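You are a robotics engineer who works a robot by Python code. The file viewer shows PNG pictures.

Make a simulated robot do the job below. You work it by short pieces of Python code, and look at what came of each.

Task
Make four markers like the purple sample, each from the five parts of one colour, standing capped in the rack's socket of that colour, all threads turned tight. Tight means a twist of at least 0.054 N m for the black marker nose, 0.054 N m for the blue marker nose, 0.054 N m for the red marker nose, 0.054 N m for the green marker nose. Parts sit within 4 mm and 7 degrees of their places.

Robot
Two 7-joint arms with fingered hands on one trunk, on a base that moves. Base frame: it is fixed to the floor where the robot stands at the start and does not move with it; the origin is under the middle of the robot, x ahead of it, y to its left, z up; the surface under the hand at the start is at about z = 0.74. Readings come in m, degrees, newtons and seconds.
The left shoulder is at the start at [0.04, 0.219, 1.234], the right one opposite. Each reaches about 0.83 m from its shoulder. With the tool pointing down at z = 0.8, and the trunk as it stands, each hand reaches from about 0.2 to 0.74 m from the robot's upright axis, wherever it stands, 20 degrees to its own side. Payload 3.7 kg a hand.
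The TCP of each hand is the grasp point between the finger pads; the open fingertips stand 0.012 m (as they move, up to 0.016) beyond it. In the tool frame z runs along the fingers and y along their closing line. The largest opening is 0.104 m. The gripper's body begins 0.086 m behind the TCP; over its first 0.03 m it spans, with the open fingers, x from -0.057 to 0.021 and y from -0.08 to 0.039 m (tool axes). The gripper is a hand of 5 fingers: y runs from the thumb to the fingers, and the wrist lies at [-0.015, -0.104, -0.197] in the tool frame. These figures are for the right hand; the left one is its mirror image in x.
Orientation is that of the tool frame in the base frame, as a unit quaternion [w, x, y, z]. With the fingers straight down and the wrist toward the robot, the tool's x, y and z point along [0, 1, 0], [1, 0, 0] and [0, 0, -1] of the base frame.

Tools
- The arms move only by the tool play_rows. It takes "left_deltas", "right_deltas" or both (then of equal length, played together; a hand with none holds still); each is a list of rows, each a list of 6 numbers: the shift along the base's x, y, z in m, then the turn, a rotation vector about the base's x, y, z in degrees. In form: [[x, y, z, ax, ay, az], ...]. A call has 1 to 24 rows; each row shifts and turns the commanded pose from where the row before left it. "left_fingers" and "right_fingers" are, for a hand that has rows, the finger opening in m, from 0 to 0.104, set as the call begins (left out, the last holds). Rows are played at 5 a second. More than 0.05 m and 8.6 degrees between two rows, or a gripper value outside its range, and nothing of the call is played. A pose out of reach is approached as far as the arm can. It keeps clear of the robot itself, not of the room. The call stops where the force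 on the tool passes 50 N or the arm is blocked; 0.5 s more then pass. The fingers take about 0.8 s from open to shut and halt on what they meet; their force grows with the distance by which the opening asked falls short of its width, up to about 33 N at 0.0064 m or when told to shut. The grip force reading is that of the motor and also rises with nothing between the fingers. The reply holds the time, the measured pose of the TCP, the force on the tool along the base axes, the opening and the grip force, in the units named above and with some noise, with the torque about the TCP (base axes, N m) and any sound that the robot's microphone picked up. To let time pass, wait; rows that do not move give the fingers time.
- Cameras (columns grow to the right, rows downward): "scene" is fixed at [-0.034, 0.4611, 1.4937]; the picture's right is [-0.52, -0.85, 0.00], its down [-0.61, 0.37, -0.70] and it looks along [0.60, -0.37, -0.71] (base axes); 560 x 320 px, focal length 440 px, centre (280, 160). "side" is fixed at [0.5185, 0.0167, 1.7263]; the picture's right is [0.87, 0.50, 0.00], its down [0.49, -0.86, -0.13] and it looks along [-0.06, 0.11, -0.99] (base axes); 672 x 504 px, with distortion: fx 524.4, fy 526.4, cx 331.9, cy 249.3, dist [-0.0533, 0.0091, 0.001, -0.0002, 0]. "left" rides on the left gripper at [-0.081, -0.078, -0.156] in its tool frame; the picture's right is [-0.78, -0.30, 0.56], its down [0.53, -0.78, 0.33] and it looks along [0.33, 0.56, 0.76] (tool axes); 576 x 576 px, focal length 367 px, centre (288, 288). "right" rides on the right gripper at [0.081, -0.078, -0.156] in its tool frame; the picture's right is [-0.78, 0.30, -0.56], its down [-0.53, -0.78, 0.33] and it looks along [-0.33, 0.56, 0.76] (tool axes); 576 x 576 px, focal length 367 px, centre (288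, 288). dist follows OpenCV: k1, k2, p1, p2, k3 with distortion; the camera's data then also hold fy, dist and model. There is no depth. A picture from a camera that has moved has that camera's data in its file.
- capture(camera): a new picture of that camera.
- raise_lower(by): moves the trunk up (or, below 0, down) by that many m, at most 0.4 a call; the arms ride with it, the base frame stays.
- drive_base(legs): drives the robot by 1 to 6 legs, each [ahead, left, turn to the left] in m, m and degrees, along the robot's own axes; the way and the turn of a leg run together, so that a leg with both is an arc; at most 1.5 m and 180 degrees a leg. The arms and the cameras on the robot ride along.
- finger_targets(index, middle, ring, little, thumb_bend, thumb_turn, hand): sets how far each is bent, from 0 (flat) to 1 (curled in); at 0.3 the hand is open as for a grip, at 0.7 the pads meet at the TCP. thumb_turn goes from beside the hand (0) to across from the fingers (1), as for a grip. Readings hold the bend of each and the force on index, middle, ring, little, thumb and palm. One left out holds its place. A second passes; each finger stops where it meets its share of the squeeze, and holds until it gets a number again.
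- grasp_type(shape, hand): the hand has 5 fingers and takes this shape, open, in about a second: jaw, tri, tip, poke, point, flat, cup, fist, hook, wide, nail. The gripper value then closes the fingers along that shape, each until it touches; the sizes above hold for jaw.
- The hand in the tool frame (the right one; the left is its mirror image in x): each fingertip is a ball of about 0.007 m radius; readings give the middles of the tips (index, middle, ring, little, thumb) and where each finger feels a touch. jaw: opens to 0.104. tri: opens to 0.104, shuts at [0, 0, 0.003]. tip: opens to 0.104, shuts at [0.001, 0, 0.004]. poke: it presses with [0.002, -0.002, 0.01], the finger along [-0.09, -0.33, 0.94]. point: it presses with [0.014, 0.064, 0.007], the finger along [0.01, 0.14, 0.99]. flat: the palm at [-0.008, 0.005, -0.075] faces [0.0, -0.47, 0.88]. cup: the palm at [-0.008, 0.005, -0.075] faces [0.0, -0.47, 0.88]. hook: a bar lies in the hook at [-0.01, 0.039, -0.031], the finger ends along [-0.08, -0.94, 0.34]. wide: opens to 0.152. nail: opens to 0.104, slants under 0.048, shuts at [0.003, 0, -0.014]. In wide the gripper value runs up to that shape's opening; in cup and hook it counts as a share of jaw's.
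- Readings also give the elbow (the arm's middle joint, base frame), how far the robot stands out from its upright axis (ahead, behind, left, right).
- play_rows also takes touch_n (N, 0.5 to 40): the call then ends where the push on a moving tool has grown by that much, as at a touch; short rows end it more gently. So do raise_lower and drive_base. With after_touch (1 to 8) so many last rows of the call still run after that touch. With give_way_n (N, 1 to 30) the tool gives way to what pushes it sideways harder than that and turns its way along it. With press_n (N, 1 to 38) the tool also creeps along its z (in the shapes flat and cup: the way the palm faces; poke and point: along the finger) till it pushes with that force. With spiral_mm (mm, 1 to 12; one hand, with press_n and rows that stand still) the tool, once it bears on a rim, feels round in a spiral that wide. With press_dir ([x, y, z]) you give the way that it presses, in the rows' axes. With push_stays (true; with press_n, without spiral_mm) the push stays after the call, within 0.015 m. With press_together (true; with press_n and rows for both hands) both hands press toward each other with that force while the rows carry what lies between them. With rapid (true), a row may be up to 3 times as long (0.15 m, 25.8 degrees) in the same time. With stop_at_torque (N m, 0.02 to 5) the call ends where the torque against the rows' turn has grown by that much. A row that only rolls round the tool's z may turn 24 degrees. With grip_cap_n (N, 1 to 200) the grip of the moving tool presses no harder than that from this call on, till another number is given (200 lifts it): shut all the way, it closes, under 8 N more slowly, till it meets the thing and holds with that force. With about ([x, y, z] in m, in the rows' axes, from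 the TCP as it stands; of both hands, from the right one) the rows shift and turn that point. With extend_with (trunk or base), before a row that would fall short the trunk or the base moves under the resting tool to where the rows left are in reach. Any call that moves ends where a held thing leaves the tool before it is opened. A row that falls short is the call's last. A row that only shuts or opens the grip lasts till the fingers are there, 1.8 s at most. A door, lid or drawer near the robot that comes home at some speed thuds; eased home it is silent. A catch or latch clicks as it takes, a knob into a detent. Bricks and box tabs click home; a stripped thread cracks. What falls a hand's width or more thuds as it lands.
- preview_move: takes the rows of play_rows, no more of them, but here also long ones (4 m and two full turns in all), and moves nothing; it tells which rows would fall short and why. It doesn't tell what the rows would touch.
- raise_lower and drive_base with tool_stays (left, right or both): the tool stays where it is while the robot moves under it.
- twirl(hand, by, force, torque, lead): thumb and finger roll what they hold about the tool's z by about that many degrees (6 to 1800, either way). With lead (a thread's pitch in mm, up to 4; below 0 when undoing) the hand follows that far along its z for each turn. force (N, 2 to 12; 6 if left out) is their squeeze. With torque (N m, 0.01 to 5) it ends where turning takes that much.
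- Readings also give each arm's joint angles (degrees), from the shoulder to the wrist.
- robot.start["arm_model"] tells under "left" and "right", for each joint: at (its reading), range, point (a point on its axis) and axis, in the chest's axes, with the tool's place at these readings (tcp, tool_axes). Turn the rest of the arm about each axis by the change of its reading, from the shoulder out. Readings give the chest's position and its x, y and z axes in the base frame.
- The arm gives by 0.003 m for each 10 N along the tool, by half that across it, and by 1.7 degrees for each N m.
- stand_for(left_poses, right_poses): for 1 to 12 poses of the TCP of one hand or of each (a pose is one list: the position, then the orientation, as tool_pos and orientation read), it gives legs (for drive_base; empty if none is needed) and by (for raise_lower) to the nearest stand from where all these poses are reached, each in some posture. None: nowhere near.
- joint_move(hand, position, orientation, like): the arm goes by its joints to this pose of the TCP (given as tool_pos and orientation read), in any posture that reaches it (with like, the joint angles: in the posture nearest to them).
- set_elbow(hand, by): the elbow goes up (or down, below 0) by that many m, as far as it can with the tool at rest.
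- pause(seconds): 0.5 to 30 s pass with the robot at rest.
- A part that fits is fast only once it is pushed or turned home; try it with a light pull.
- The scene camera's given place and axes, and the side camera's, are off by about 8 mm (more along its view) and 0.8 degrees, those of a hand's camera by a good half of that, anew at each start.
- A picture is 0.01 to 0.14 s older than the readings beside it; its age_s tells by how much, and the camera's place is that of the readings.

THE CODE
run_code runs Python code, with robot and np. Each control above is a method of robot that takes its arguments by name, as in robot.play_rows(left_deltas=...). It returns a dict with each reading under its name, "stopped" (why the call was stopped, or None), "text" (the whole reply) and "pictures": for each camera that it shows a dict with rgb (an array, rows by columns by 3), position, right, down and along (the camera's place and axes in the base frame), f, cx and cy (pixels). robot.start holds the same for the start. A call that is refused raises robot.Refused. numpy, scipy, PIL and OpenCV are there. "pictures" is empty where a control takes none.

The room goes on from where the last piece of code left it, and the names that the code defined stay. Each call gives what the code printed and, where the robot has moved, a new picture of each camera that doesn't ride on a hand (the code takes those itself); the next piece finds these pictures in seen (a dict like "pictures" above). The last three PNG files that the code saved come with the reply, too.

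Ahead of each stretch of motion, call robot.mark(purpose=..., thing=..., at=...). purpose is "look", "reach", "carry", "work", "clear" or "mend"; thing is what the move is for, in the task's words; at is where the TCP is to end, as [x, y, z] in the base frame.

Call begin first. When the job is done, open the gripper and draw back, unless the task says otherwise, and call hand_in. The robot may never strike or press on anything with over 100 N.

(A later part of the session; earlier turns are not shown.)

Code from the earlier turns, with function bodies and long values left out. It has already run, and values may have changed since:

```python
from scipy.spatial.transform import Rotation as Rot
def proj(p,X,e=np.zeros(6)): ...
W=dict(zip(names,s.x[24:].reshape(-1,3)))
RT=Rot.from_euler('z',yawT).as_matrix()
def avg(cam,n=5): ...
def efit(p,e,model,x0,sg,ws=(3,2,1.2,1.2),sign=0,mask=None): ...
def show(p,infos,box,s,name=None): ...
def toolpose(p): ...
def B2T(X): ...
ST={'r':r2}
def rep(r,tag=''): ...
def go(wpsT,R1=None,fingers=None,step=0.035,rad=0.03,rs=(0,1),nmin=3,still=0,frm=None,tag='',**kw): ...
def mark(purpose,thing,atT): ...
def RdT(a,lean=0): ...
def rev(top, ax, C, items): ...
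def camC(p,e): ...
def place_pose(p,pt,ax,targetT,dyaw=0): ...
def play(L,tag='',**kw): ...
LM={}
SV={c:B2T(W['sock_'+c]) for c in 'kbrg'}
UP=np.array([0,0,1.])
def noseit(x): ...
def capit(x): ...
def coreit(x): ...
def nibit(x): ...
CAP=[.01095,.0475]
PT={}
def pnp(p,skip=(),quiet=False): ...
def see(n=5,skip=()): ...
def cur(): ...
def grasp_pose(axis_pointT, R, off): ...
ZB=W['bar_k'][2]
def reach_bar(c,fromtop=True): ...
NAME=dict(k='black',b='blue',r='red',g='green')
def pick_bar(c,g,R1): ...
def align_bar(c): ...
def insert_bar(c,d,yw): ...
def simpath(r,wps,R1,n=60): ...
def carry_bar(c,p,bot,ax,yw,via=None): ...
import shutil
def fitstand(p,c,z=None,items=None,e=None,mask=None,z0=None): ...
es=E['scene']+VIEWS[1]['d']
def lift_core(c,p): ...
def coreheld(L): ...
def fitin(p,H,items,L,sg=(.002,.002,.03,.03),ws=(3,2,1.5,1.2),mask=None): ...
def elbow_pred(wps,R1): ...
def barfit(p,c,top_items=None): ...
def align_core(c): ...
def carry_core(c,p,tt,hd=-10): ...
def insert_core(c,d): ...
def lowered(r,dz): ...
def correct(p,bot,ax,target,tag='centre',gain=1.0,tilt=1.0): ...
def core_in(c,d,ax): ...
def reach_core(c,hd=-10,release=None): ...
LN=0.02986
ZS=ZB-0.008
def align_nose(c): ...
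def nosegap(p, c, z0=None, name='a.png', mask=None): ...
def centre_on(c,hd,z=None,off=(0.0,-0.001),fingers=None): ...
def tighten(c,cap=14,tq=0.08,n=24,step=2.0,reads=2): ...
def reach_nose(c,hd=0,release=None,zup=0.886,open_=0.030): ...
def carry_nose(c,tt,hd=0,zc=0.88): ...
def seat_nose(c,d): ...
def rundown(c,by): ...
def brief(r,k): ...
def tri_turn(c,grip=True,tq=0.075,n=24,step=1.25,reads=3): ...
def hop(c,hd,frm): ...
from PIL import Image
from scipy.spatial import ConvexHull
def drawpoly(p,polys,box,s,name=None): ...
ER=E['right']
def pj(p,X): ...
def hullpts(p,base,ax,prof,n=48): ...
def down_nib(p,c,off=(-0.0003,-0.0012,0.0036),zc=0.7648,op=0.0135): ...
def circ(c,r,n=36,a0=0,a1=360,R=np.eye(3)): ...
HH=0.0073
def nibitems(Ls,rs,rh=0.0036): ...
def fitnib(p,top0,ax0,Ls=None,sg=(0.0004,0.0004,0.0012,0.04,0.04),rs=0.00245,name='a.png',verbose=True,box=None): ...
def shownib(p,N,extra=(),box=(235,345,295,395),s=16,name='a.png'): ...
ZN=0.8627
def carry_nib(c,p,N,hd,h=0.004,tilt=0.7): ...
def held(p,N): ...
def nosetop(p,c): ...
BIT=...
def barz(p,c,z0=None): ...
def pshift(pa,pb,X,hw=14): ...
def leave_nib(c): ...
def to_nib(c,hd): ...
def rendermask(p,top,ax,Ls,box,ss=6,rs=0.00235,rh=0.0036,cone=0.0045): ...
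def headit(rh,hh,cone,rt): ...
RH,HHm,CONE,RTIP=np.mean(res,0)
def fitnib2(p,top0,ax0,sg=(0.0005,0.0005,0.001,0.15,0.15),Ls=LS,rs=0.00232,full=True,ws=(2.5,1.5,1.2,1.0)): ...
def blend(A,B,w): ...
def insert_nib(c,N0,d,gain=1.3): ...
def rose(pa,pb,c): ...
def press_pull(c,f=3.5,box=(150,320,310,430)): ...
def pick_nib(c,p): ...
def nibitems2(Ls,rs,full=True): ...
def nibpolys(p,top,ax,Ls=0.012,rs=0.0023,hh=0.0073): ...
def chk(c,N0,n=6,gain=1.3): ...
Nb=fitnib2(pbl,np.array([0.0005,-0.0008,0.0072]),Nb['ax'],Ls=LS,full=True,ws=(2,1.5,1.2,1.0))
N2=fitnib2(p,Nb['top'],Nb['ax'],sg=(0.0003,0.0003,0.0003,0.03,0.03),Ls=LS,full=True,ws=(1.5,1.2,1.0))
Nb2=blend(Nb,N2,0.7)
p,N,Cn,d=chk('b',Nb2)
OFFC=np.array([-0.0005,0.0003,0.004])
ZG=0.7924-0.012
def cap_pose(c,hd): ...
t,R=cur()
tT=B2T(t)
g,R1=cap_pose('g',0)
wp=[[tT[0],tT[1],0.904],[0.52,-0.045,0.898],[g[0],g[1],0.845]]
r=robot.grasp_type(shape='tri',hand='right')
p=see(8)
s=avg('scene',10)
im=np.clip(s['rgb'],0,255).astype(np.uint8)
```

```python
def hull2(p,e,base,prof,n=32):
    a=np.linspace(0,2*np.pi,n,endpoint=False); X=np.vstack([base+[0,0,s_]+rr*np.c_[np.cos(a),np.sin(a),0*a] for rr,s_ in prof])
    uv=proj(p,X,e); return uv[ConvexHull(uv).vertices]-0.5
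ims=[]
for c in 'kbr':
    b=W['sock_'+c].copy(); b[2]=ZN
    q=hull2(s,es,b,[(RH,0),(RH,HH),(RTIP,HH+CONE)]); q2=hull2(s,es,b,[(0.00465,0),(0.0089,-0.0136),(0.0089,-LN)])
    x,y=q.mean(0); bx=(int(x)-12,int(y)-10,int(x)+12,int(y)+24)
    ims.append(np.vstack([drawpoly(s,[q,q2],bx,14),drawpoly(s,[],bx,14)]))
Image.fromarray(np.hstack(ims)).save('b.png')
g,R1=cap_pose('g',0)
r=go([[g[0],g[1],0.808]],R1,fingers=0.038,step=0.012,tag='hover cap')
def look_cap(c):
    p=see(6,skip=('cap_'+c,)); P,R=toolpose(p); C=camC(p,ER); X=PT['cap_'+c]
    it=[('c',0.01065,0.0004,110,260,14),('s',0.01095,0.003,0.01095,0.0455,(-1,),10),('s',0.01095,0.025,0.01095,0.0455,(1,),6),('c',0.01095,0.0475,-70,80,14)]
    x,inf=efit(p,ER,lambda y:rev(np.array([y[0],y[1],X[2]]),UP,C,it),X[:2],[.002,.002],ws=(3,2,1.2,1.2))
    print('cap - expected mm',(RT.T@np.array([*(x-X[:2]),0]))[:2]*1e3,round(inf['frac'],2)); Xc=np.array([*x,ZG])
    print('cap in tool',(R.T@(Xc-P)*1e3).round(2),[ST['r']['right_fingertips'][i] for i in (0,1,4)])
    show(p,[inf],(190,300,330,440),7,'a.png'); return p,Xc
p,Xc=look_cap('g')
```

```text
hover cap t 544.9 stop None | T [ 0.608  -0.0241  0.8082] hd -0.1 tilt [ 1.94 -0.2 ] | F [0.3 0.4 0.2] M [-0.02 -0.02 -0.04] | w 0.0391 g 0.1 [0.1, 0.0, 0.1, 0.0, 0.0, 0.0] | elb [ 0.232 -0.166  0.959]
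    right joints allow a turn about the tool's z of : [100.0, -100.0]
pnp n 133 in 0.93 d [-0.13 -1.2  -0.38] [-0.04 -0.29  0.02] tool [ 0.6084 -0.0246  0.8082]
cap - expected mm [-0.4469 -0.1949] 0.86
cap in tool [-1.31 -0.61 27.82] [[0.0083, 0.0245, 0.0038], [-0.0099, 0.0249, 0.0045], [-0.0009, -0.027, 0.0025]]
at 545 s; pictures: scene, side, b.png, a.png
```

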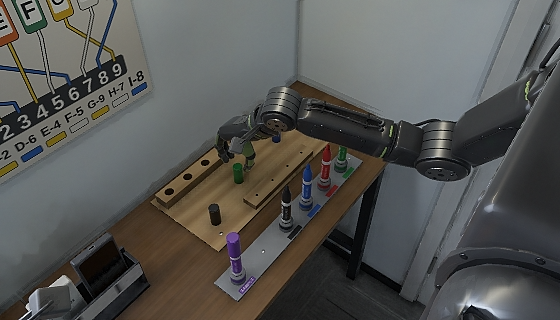

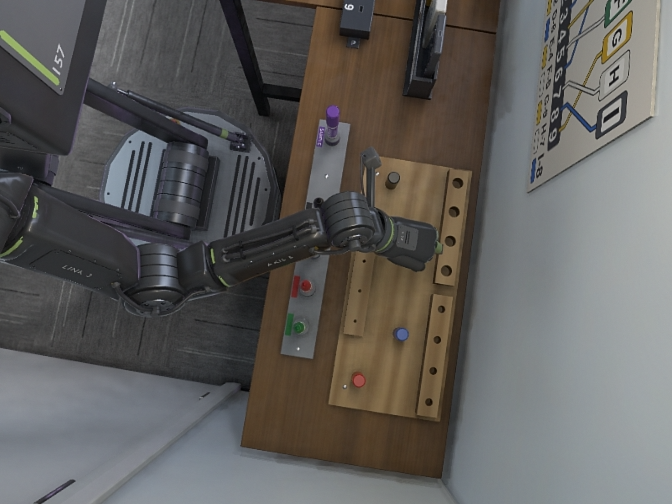

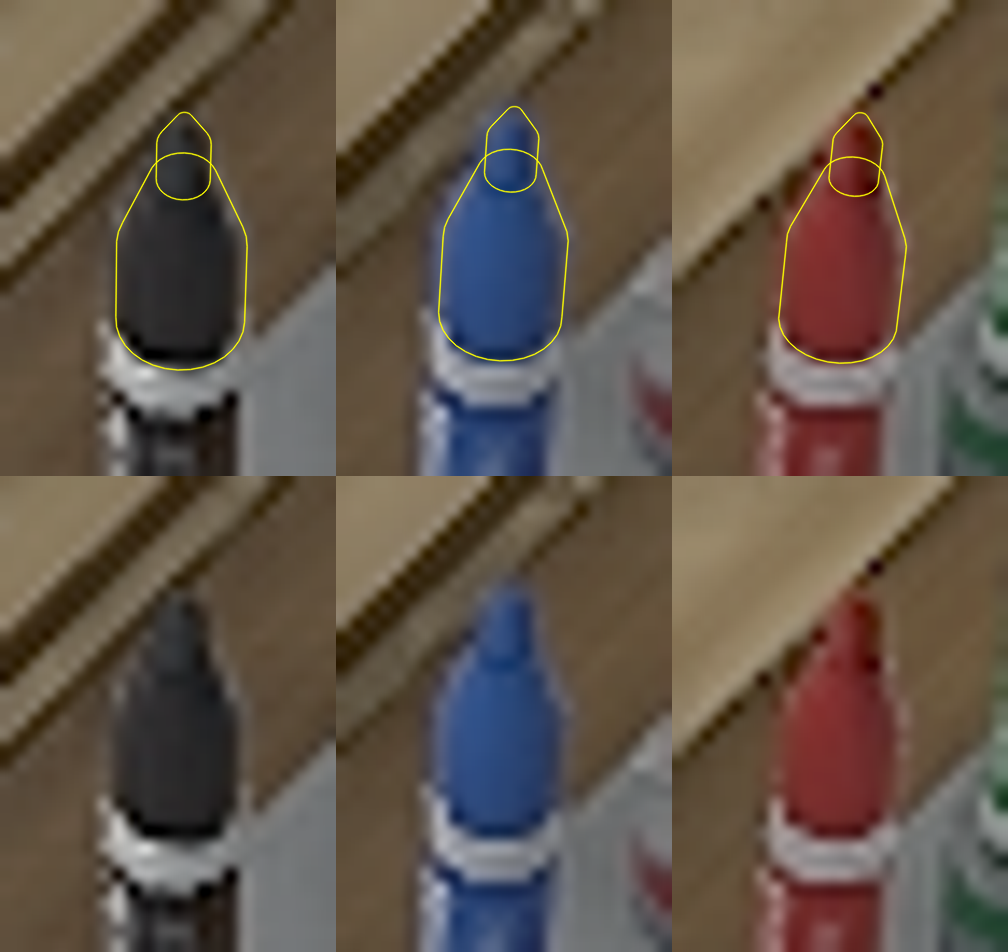

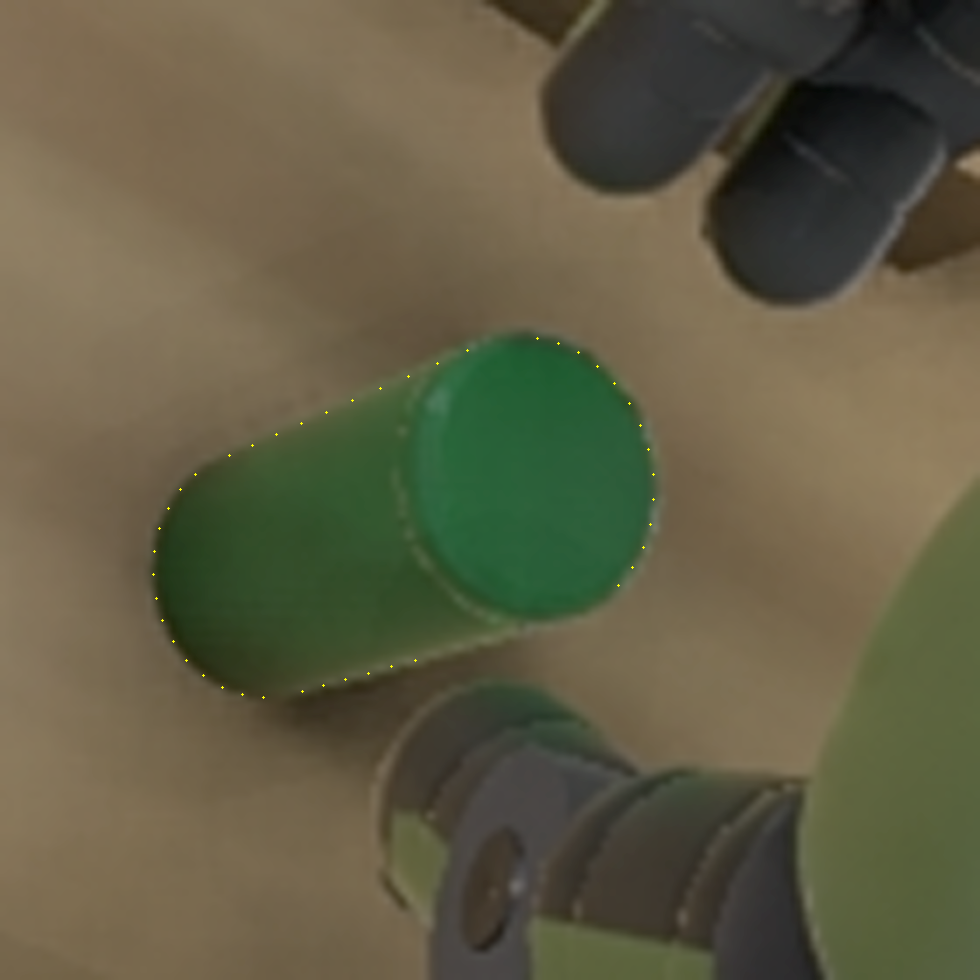

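```python
CIT=[('c',0.01065,0.0004,110,235,10),('s',0.01095,0.016,0.01095,0.0455,(-1,),12),('s',0.01095,0.038,0.01095,0.0455,(1,),3),('c',0.01095,0.0475,-70,80,16)]
HC={}
def grip_cap(c,p,Xc):
    P,R=toolpose(p); d=RT.T@(Xc-R@OFFC-P); print('shift',(d*1e3).round(2))
    r=play([[d[0],d[1],d[2]*0.35,0,0,0],[0,0,d[2]*0.4,0,0,0],[0,0,d[2]*0.25,0,0,0]],'down',right_fingers=0.032)
    q=see(4,skip=('cap_'+c,)); P,R=toolpose(q); e=R.T@(Xc-P); print('cap in tool',(e*1e3).round(2))
    fx=RT.T@R@np.array([e[0]-OFFC[0],e[1]-OFFC[1],0]); fx=fx*0.8 if np.hypot(*fx[:2])>0.0008 else fx*0
    r=play([[fx[0],fx[1],0,0,0,0],[0]*6],'grip',right_fingers=0.0,grip_cap_n=14); print([r['right_fingertips'][i] for i in (0,1,4)])
    assert 0.009<r['right_gripper_width']<0.02
    del LM['cap_'+c]; p=see(6); t,R=toolpose(p)
    HC.update(top=np.array([OFFC[0],OFFC[1],(R.T@(PT['cap_'+c]-t))[2]]),ax=R.T@UP)
    bot,ax,inf=fitin(p,HC,CIT,CAP[1]); show(p,[inf],(200,300,340,440),7,'a.png'); return p,bot,ax
p,bot,ax=grip_cap('g',p,Xc)
```

```text
shift [ -0.19  -0.79 -23.84]
down t 545.9 stop None | T [ 0.6094 -0.0252  0.7826] hd -0.1 tilt [ 1.94 -0.2 ] | F [-0.1  0.1  0. ] M [-0.   -0.01  0.02] | w 0.0327 g 0.1 [0.0, 0.1, 0.1, 0.1, 0.0, 0.0] | elb [ 0.229 -0.161  0.958]
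    right joints allow a turn about the tool's z of : [90.0, -100.0]
pnp n 113 in 0.96 d [ 0.87 -0.38 -0.11] [-0.13 -0.05 -0.01] tool [ 0.6085 -0.0254  0.7843]
cap in tool [-0.49  0.    3.87]
grip t 547.2 stop None | T [ 0.6094 -0.0252  0.7828] hd -0.1 tilt [ 1.94 -0.2 ] | F [-0.1 -0.4 -0.1] M [0.01 0.03 0.  ] | w 0.0174 g 7.2 [1.9, 1.6, 0.0, 0.0, 3.3, 0.0] | elb [ 0.229 -0.161  0.958]
    left_mean force : [0.13, -0.16, 0.01]
    right_mean force : [0.05, -0.04, -0.09]
    right_touch : [[0.0048, 0.0095, 0.0036], [-0.0064, 0.0095, 0.0039], None, None, [-0.0003, -0.0118, 0.0034]]
    right joints allow a turn about the tool's z of : [90.0, -100.0]
[[0.0079, 0.0141, 0.0036], [-0.0096, 0.0142, 0.004], [0.0003, -0.0173, 0.0029]]
pnp n 114 in 0.91 d [ 0.93 -0.35 -0.05] [-0.11 -0.09 -0.01] tool [ 0.6084 -0.0254  0.7844]
held: top [-0.9946 -0.2397 -7.968 ] tilt [ 0.69 -0.33] bot [ 0.6074 -0.0261  0.7449] 0.8 0.2
at 547 s; pictures: scene, side, a.png
```

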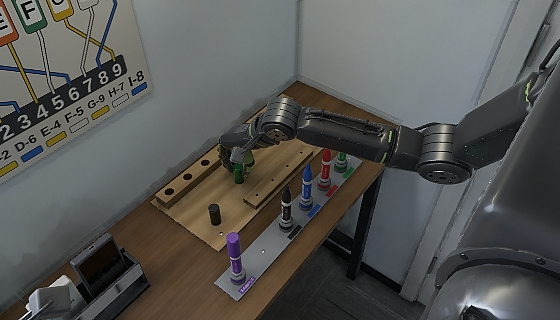

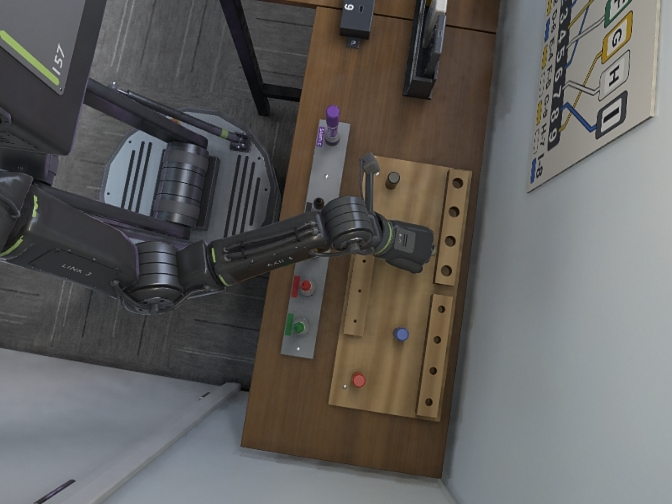

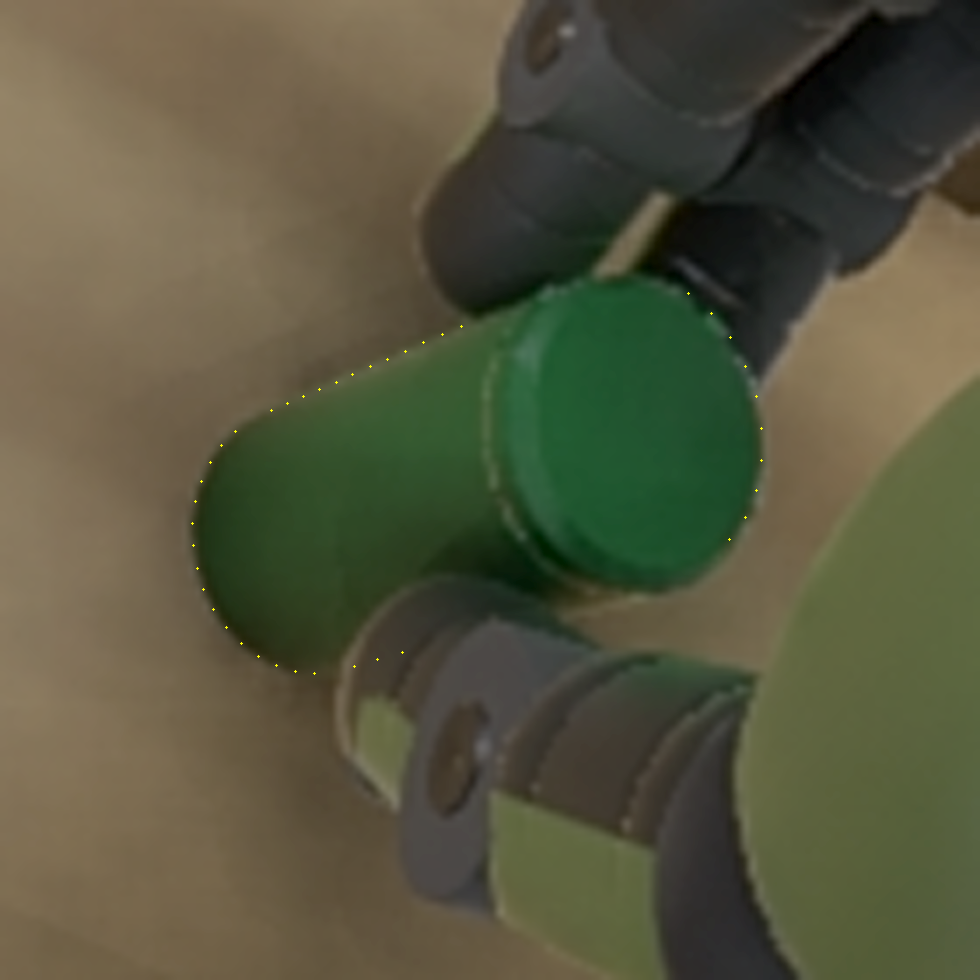

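```python
CIT=[('c',0.01065,0.0004,110,235,10),('s',0.01095,0.016,0.01095,0.0455,(-1,),12),('c',0.01095,0.0475,-80,70,16)]
ZT=ZN+HH+CONE
def carry_cap(c,p,bot,hd):
    t,R=toolpose(p); Rt=RT.T@R; h0=np.degrees(np.arctan2(Rt[1,1],Rt[0,1]))
    P1,R1=place_pose(p,bot,UP,[SV[c][0],SV[c][1],ZT+0.004],hd-h0); tT=B2T(t)
    mark('carry',NAME[c]+' marker cap',P1-[0,0,ZT+0.004-0.833])
    wp=[[tT[0],tT[1],0.83],[P1[0]+0.06,P1[1]+np.clip(tT[1]-P1[1],-0.045,0.045),P1[2]+0.008],[P1[0]+0.004,P1[1],P1[2]+0.010],P1]
    assert elbow_pred(wp,R1)>-0.335
    r=go(wp,R1,rad=0.035,step=0.03,frm=(t,R),rs=(0.15,0.85),tag='carry'); print('aim',P1,r['right_joint angles'],[r['right_fingertips'][i] for i in (0,1,4)])
    return chk_cap(c)
def chk_cap(c):
    p=see(6); bot,ax,inf=fitin(p,HC,CIT,CAP[1],sg=(.001,.001,.02,.02))
    x,inf2=fitstand(p,c,z=ZB,items=BIT); sk=W['sock_'+c]; am=x-np.array([sk[0],sk[1],sk[2]-0.01]); am/=np.linalg.norm(am)
    tg=x+am*(bot[2]-ZB); d=B2T(bot)-B2T(tg); print('cap mouth - marker axis mm',(d[:2]*1e3).round(2),'mouth z',round(bot[2],4))
    show(p,[inf,inf2],(140,300,340,460),5,'a.png'); return p,bot,ax,d
p,bot,ax,d=carry_cap('g',p,bot,-10)
```

```text
elbow will be [ 0.125 -0.248  0.949] min v -0.248 q [   5.   26.   -3.  129.    4. -103.   41.]
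carry t 550.4 stop None | T [ 0.4474 -0.2005  0.9185] hd -10.1 tilt [ 1.76 -0.32] | F [-0.1  0.1 -0.5] M [ 0.02 -0.01 -0.03] | w 0.0159 g 9.5 [4.8, 5.2, 0.1, 0.0, 8.0, 0.0] | elb [ 0.095 -0.293  0.975]
    right_touch : [[0.0054, 0.0094, 0.0036], [-0.006, 0.0094, 0.0031], None, None, [0.001, -0.012, 0.0028]]
    right joints allow a turn about the tool's z of : [80.0, -230.0]
aim [ 0.4479 -0.1998  0.9187] [-0.9, 35.6, 1.7, 129.8, 21.7, -88.3, 29.6] [[0.009, 0.0131, 0.0041], [-0.0094, 0.0121, 0.005], [-0.0005, -0.0165, 0.0029]]
pnp n 233 in 0.96 d [1.05 0.68 0.05] [0.02 0.01 0.06] tool [ 0.4477 -0.2015  0.9191]
held: top [-0.4215  0.254  -7.968 ] tilt [1.45 0.52] bot [ 0.4464 -0.2023  0.8796] 0.68 0.2
g top-socket [ 0.2078 -0.0417 74.2027] foot [ 0.3524 -0.0148] 0.85
cap mouth - marker axis mm [-0.62 -1.97] mouth z 0.8796
at 550 s; pictures: scene, side, a.png
```

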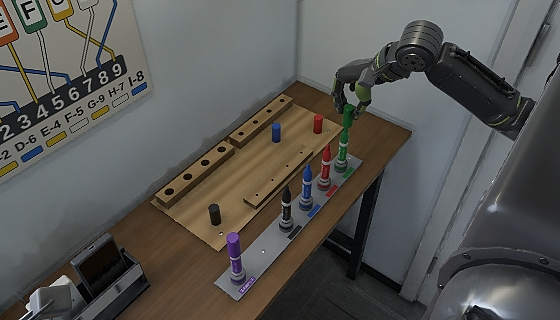

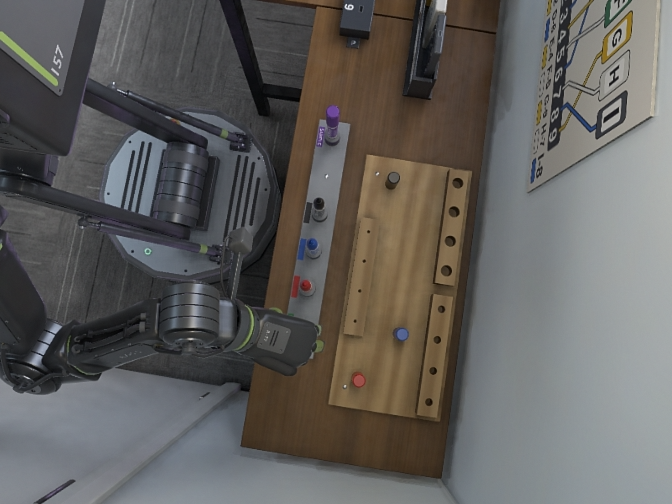

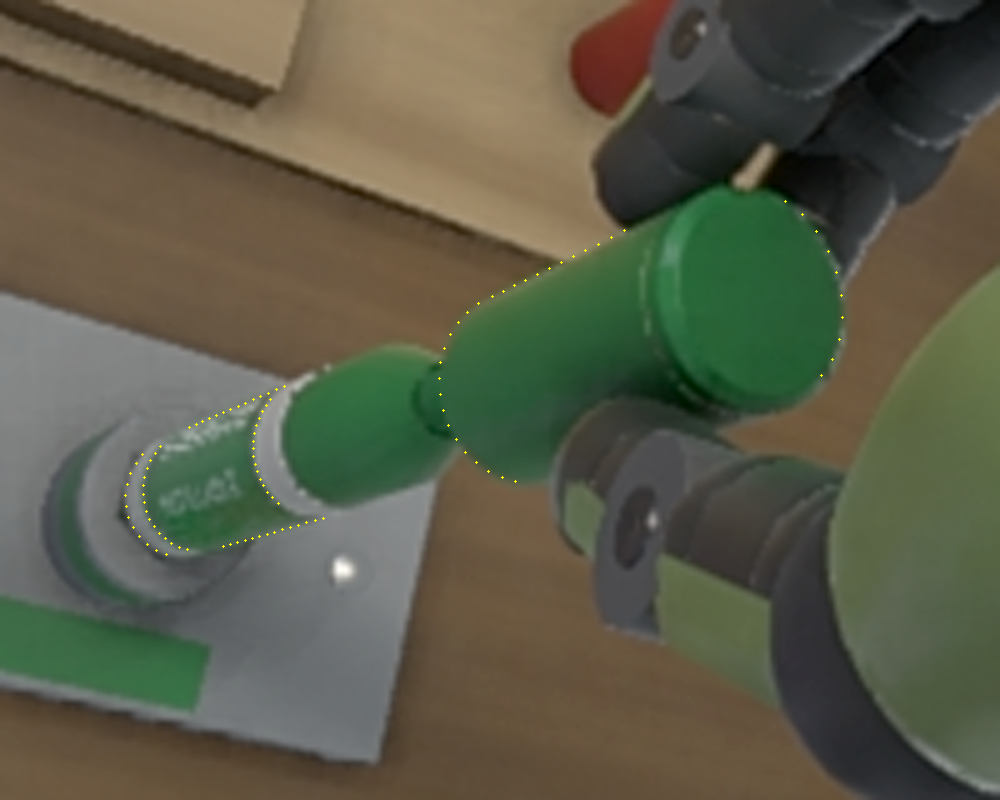

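```python
def seat_cap(c,p,bot,ax):
    mark('work',NAME[c]+' marker cap',[SV[c][0]+0.001,SV[c][1],0.872])
    t,R=toolpose(p); P1,R1=place_pose(p,bot,ax*0.8+UP*0.2,[SV[c][0],SV[c][1],0.860])
    dT=P1-B2T(t); rv=np.degrees(RT.T@Rot.from_matrix(R1@R.T).as_rotvec())
    r=play([[dT[0]*0.6,dT[1]*0.6,dT[2]*0.25,*(rv*0.6)],[dT[0]*0.4,dT[1]*0.4,dT[2]*0.4,*(rv*0.4)],[0,0,dT[2]*0.35,0,0,0]],'over nib')
    p,bot,ax,d=chk_cap(c); shutil.copy('a.png','b.png')
    assert np.hypot(*d[:2])<0.0018
    n=int(np.ceil((bot[2]-0.830)/0.004)); fx=-d[:2]*0.8
    r=play([[*fx,-0.003,0,0,0]]+[[0,0,-0.004,0,0,0]]*(n-2)+[[0,0,-0.002,0,0,0]]*3,'slide on',touch_n=4.0)
    return chk_cap(c)
p,bot,ax,d=seat_cap('g',p,bot,ax)
```

```text
over nib t 551.3 stop None | T [ 0.4483 -0.1985  0.8979] hd -10.2 tilt [2.46 0.07] | F [-0.3 -0.1 -0.1] M [ 0.01  0.04 -0.03] | w 0.0159 g 10.2 [4.7, 5.1, 0.1, 0.0, 8.0, 0.0] | elb [ 0.082 -0.29   0.969]
    right_touch : [[0.0053, 0.009, 0.0034], [-0.0063, 0.0088, 0.0019], None, None, [0.001, -0.0122, 0.0034]]
    right joints allow a turn about the tool's z of : [80.0, -230.0]
pnp n 231 in 0.98 d [ 0.3   0.36 -0.12] [ 0. -0.  0.] tool [ 0.4469 -0.1991  0.8984]
held: top [-0.4592  0.599  -7.968 ] tilt [ 1.21 -0.17] bot [ 0.4461 -0.1995  0.8589] 0.63 0.2
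g top-socket [ 0.1926  0.0795 74.2026] foot [0.3483 0.077 ] 0.9
cap mouth - marker axis mm [-0.88  0.65] mouth z 0.8589
slide on t 553.8 stop stopped in row 10 (right hand): the force on the tool changed by as much as was asked; the commanded pose now lies on the row's line, as far along as the tool got | T [ 0.4481 -0.2     0.871 ] hd -10.1 tilt [2.46 0.07] | F [-0.3 -0.5  0.6] M [-0.02  0.03 -0.01] | w 0.0153 g 14.1 [7.1, 6.0, 0.0, 0.0, 11.7, 0.0] | elb [ 0.069 -0.28   0.965]
    right_touch : [[0.0056, 0.0089, 0.0031], [-0.0059, 0.0085, 0.0028], None, None, [0.0002, -0.0121, 0.0028]]
    right joints allow a turn about the tool's z of : [90.0, -230.0]
    heard : snap
    stopped in row 10 (right hand) : the force on the tool changed by as much as was asked; the commanded pose now lies on the row's line, as far along as the tool got
pnp n 224 in 0.98 d [0.29 1.05 1.04] [ 0.04 -0.02  0.07] tool [ 0.4489 -0.1999  0.8712]
held: top [-1.0175  0.5512 -7.968 ] tilt [1.46 0.05] bot [ 0.4477 -0.201   0.8317] 0.79 0.26
g top-socket [ 0.9694  0.1571 74.2027] foot [0.2002 0.0152] 0.88
cap mouth - marker axis mm [ 0.1 -0.9] mouth z 0.8317
at 554 s; pictures: scene, side, b.png, a.png
```

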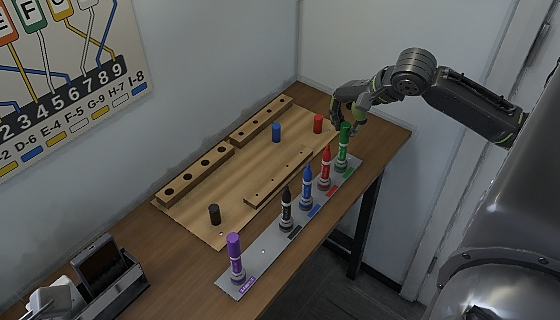

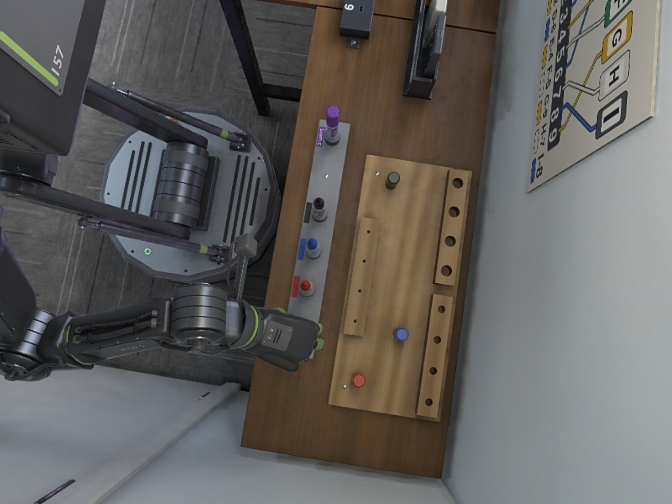

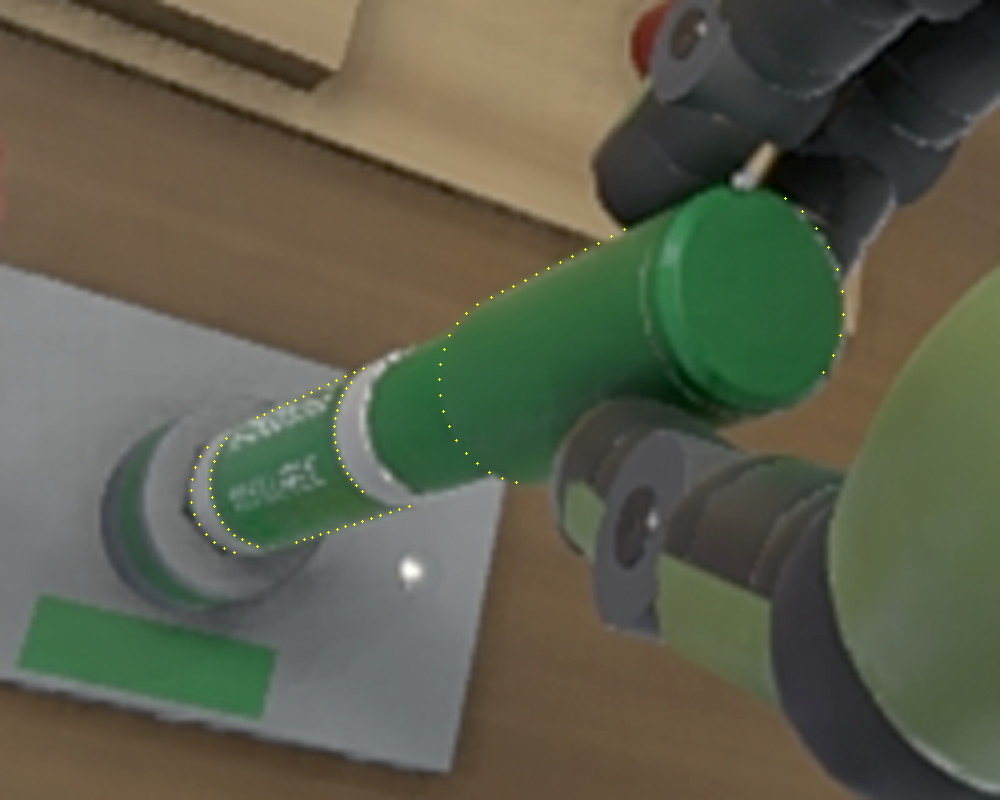

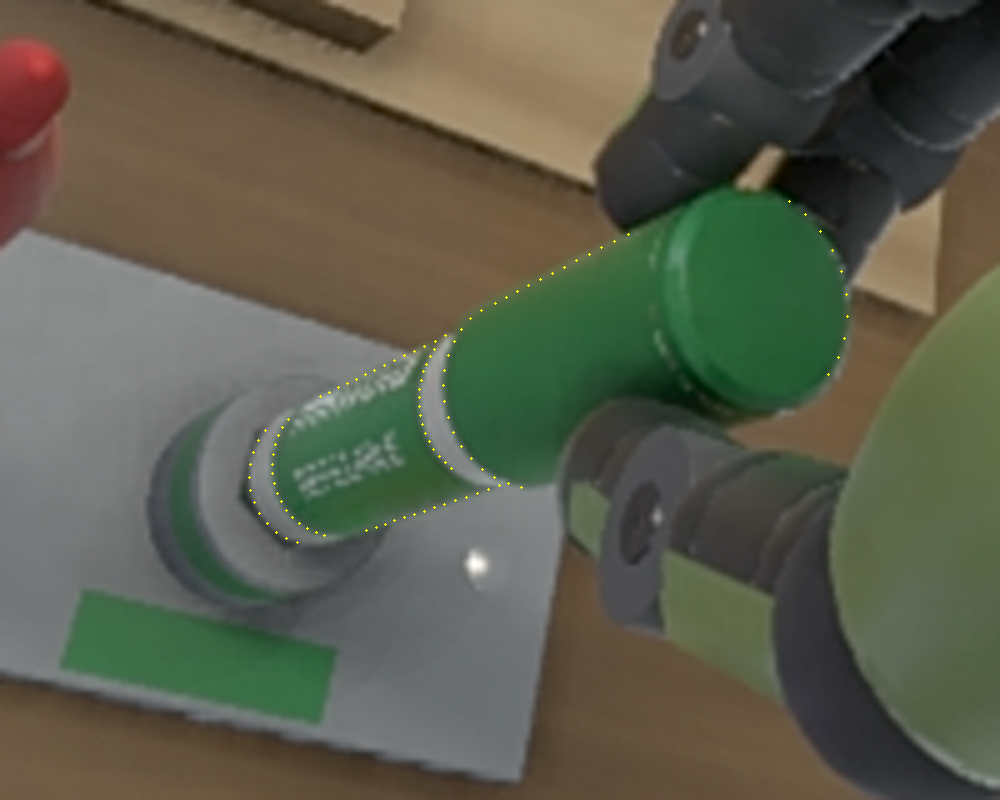

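```python
def rose(pa,pb,c,zs=(ZS-0.008,ZB-0.061)):
    sk=W['sock_'+c]; C=camC(pa,ER); d=(C-sk)*[1,1,0]; d/=np.linalg.norm(d); out=[]
    side=(toolpose(pb)[0]-toolpose(pa)[0])*[1,1,0]
    for z in zs:
        X=np.array([sk[0],sk[1],z])+0.0095*d; X2=X+side*(z-0.757)/(0.87-0.757)
        s=pshift(pa,pb,X,7); e=s-(pj(pb,X2)[0]-pj(pa,X)[0]); g=(pj(pb,X+[0,0,0.001])[0]-pj(pb,X)[0])
        out.append(e@g/(g@g))
    print('marker rose mm',np.round(out,2),'hand rose mm',round((toolpose(pb)[0][2]-toolpose(pa)[0][2])*1e3,2),'hand side',np.round((RT.T@side)[:2]*1e3,2)); return out
def press_pull_cap(c,f=6,box=(150,320,330,450)):
    r=play([[0]*6]*4,'press',press_n=f,press_dir=[0,0,-1]); pa=see(5)
    r=play([[0,0,0.0025,0,0,0],[0,0,0.0025,0,0,0]],'pull'); pb=see(5)
    Image.fromarray(np.vstack([drawpoly(pa,[],box,5),drawpoly(pb,[],box,5)])).save('a.png')
    return rose(pa,pb,c)
press_pull_cap('g')
```

```text
press t 554.8 stop None | T [ 0.4493 -0.1997  0.8709] hd -10.2 tilt [ 2.93 -0.06] | F [ 0.7 -0.2  7. ] M [ 0.02  0.03 -0.01] | w 0.0153 g 13.9 [7.5, 6.4, 0.1, 0.1, 12.3, 0.1] | elb [ 0.072 -0.282  0.964]
    left_mean force : [-0.1, 0.09, -0.13]
    right_mean force : [-0.59, -0.07, 4.46]
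    right_touch : [[0.0062, 0.009, 0.003], [-0.0059, 0.0085, 0.0031], None, None, [0.0003, -0.0124, 0.003]]
    right joints allow a turn about the tool's z of : [90.0, -230.0]
pnp n 225 in 0.97 d [0.94 0.27 0.9 ] [-0.    0.08  0.07] tool [ 0.4489 -0.1996  0.8701]
pull t 555.6 stop None | T [ 0.449  -0.1986  0.8731] hd -10.1 tilt [2.66 0.18] | F [-0.1 -0.2 -0.9] M [-0.01  0.07  0.  ] | w 0.0152 g 13.8 [7.3, 6.0, 0.0, 0.0, 11.4, 0.0] | elb [ 0.071 -0.28   0.966]
    right_touch : [[0.0057, 0.0091, 0.0038], [-0.0062, 0.0088, 0.0028], None, None, [0.0002, -0.0122, 0.0033]]
    right joints allow a turn about the tool's z of : [90.0, -230.0]
pnp n 225 in 0.96 d [-0.13 -1.05  0.  ] [ 0.09 -0.06  0.05] tool [ 0.4485 -0.1996  0.8718]
marker rose mm [0.57 0.72] hand rose mm 1.63 hand side [-0.46  0.01]
at 556 s; pictures: scene, side, a.png
```

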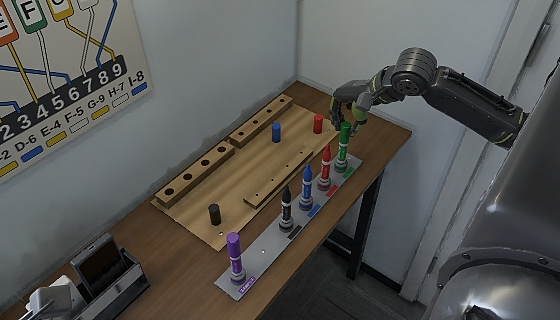

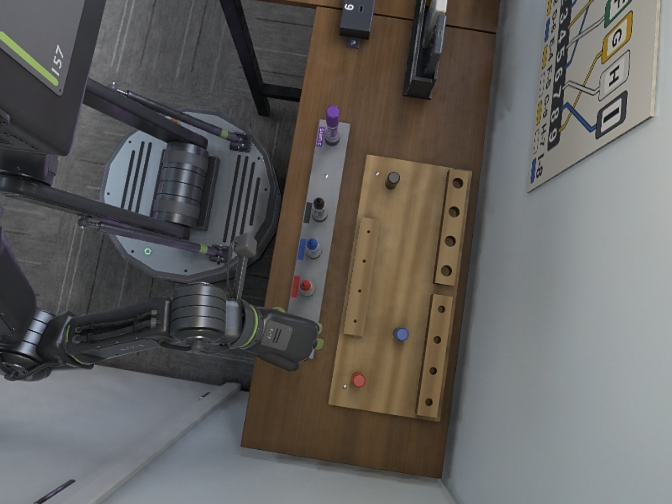

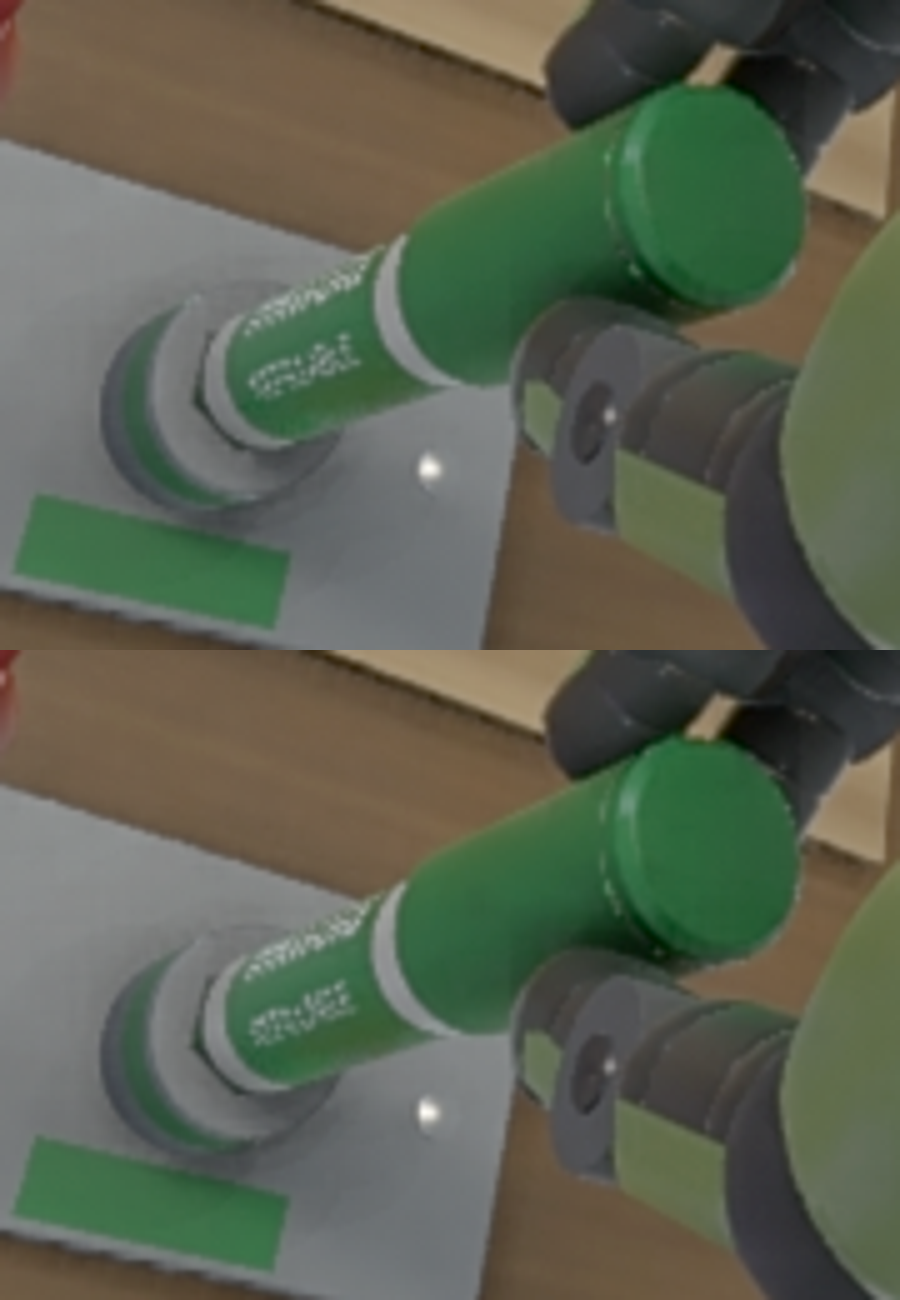

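```python
pb=ST['p']
r=play([[0,0,0.0025,0,0,0]],'pull'); pb2=see(5)
rose(pb,pb2,'g')
box=(150,320,330,450); Image.fromarray(np.vstack([drawpoly(pb,[],box,5),drawpoly(pb2,[],box,5)])).save('a.png')
for hd in (-20,-12,-5):
    g,R1=cap_pose('r',hd); tT=B2T(cur()[0]); print(hd); elbow_pred([[tT[0],tT[1],0.905],[0.52,-0.25,0.895],[g[0],g[1],0.85],g],R1)
```

```text
pull t 556.1 stop None | T [ 0.4484 -0.1986  0.8743] hd -10.1 tilt [2.56 0.12] | F [-0.6  0.2 -1.5] M [-0.    0.02  0.02] | w 0.0152 g 14.5 [7.2, 6.2, 0.1, 0.0, 11.4, 0.2] | elb [ 0.072 -0.282  0.965]
    right_touch : [[0.0053, 0.0093, 0.0024], [-0.0065, 0.0093, 0.003], None, None, [-0.0004, -0.012, 0.0022]]
    right joints allow a turn about the tool's z of : [90.0, -230.0]
pnp n 225 in 0.96 d [-0.67 -0.77  0.12] [0.01 0.01 0.09] tool [ 0.4482 -0.1999  0.8742]
marker rose mm [2.58 2.43] hand rose mm 2.47 hand side [-0.32 -0.27]
-20
elbow will be [ 0.18  -0.228  0.955] min v -0.282 q [ 17.  23.  -6.  84.  -3. -73.  46.]
-12
elbow will be [ 0.173 -0.239  0.958] min v -0.284 q [ 15.  25.  -5.  85.   3. -69.  38.]
-5
elbow will be [ 0.168 -0.25   0.961] min v -0.286 q [ 14.  27.  -5.  85.   9. -66.  31.]
at 556 s; pictures: scene, side, a.png
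```

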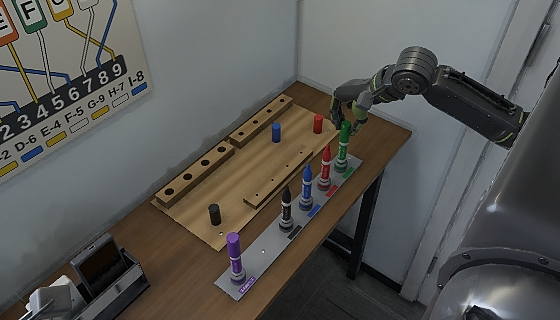

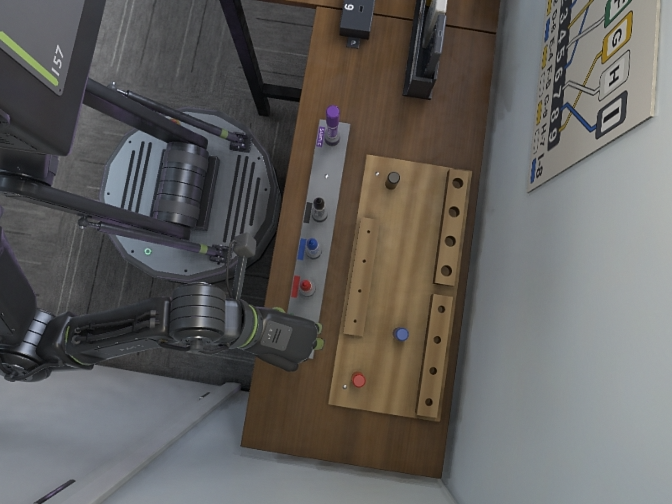

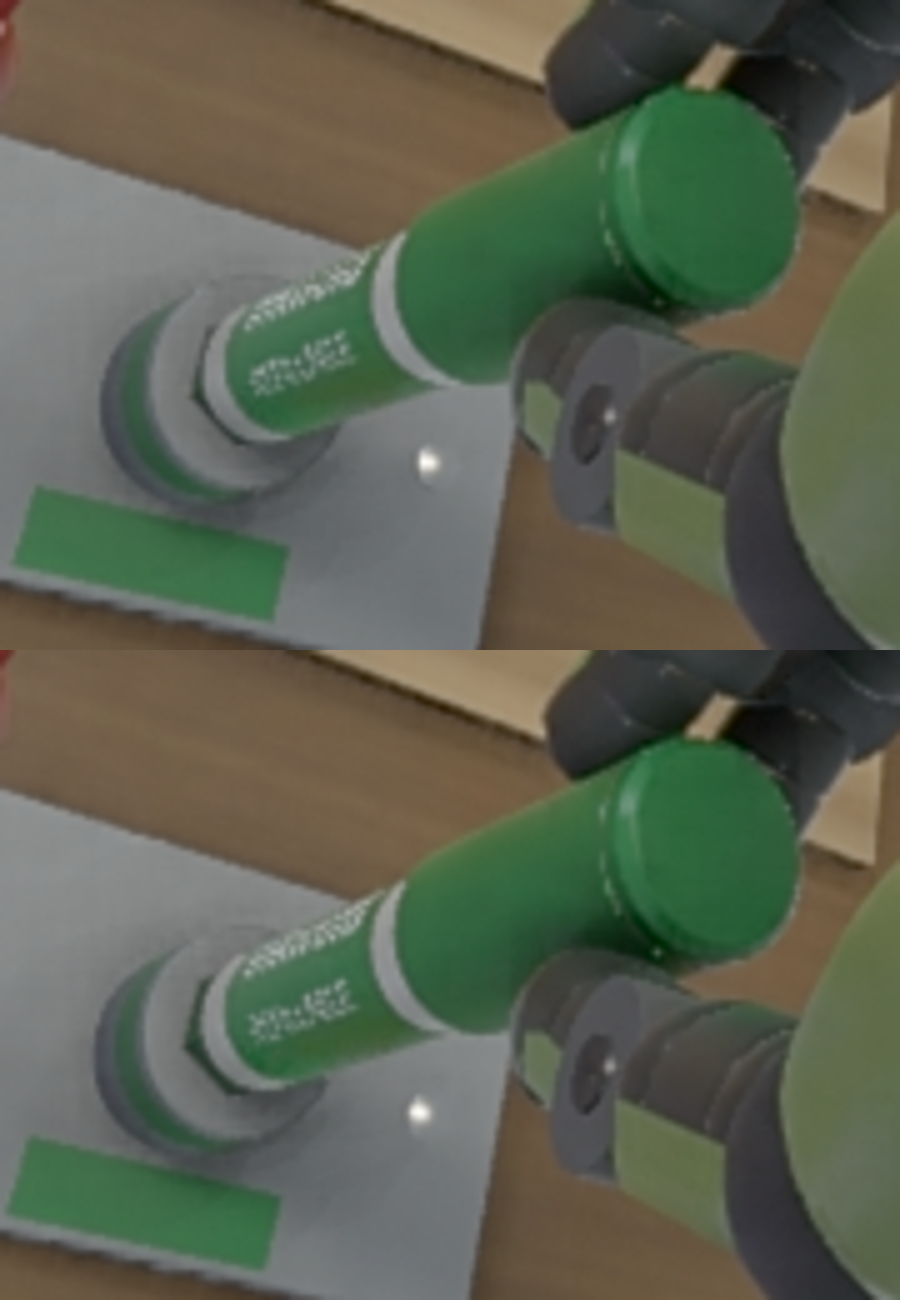

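```python
def leave_cap(c):
    r=play([[0,0,-0.0015,0,0,0]]*4,'set down',touch_n=2.0)
    tT=B2T(np.array(r['right_tool_pos'])); mark('clear',NAME[c]+' marker cap',[tT[0],tT[1],0.905])
    return play([[0]*6],'open',right_fingers=0.036)
def to_cap(c,hd):
    t,R=cur(); tT=B2T(t); g,R1=cap_pose(c,hd)
    mark('reach',NAME[c]+' marker cap',g)
    wp=[[tT[0],tT[1],0.909],[0.515,tT[1]+(g[1]-tT[1])*0.55,0.903],[g[0],g[1],0.85],[g[0],g[1],0.808]]
    assert elbow_pred(wp,R1)>-0.335
    r=go(wp,R1,step=0.03,rad=0.03,rs=(0.15,0.8),frm=(t,R),tag='to cap')
    return look_cap(c)
leave_cap('g')
p,Xc=to_cap('r',-12)
```

```text
set down t 557.5 stop stopped in row 4 (right hand): the force on the tool changed by as much as was asked; the commanded pose now lies on the row's line, as far along as the tool got | T [ 0.448  -0.1989  0.8705] hd -10.2 tilt [2.72 0.08] | F [-0.4 -0.6  0.8] M [ 0.03 -0.01  0.03] | w 0.016 g 13.0 [8.1, 5.7, 0.0, 0.0, 11.9, 0.0] | elb [ 0.07  -0.283  0.965]
    right_touch : [[0.0057, 0.0092, 0.0032], [-0.0051, 0.0087, 0.0029], None, None, [0.0008, -0.0126, 0.0029]]
    right joints allow a turn about the tool's z of : [90.0, -230.0]
    stopped in row 4 (right hand) : the force on the tool changed by as much as was asked; the commanded pose now lies on the row's line, as far along as the tool got
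open t 559.0 stop None | T [ 0.448  -0.1989  0.8704] hd -10.2 tilt [2.72 0.08] | F [ 0.5 -0.7  0.3] M [ 0.04  0.01 -0.03] | w 0.0378 g 0.0 [0.0, 0.0, 0.0, 0.1, 0.0, 0.1] | elb [ 0.07  -0.283  0.965]
    left_mean force : [-0.13, 0.05, 0.16]
    right_mean force : [-0.11, -0.26, 0.19]
    right joints allow a turn about the tool's z of : [90.0, -230.0]
pnp n 225 in 0.96 d [ 0.43 -1.27  0.88] [ 0.2  -0.01  0.04] tool [ 0.4481 -0.2002  0.8708]
elbow will be [ 0.176 -0.245  0.961] min v -0.283 q [ 16.  26.  -5.  88.   5. -73.  38.]
to cap t 561.5 stop None | T [ 0.5623 -0.2727  0.8074] hd -11.8 tilt [ 1.91 -0.4 ] | F [0.2 0.2 0.1] M [ 0.02 -0.01  0.01] | w 0.0378 g 0.1 [0.0, 0.1, 0.0, 0.1, 0.0, 0.1] | elb [ 0.159 -0.274  0.974]
    right joints allow a turn about the tool's z of : [130.0, -100.0]
pnp n 84 in 0.86 d [-0.6   0.21  1.2 ] [ 0.21 -0.13  0.07] tool [ 0.5628 -0.2732  0.8076]
cap - expected mm [-0.3109  0.3303] 0.84
cap in tool [-1.38 -1.03 27.21] [[0.0084, 0.0254, 0.0033], [-0.0088, 0.0253, 0.0027], [-0.0012, -0.0264, 0.0028]]
at 562 s; pictures: scene, side, a.png
```

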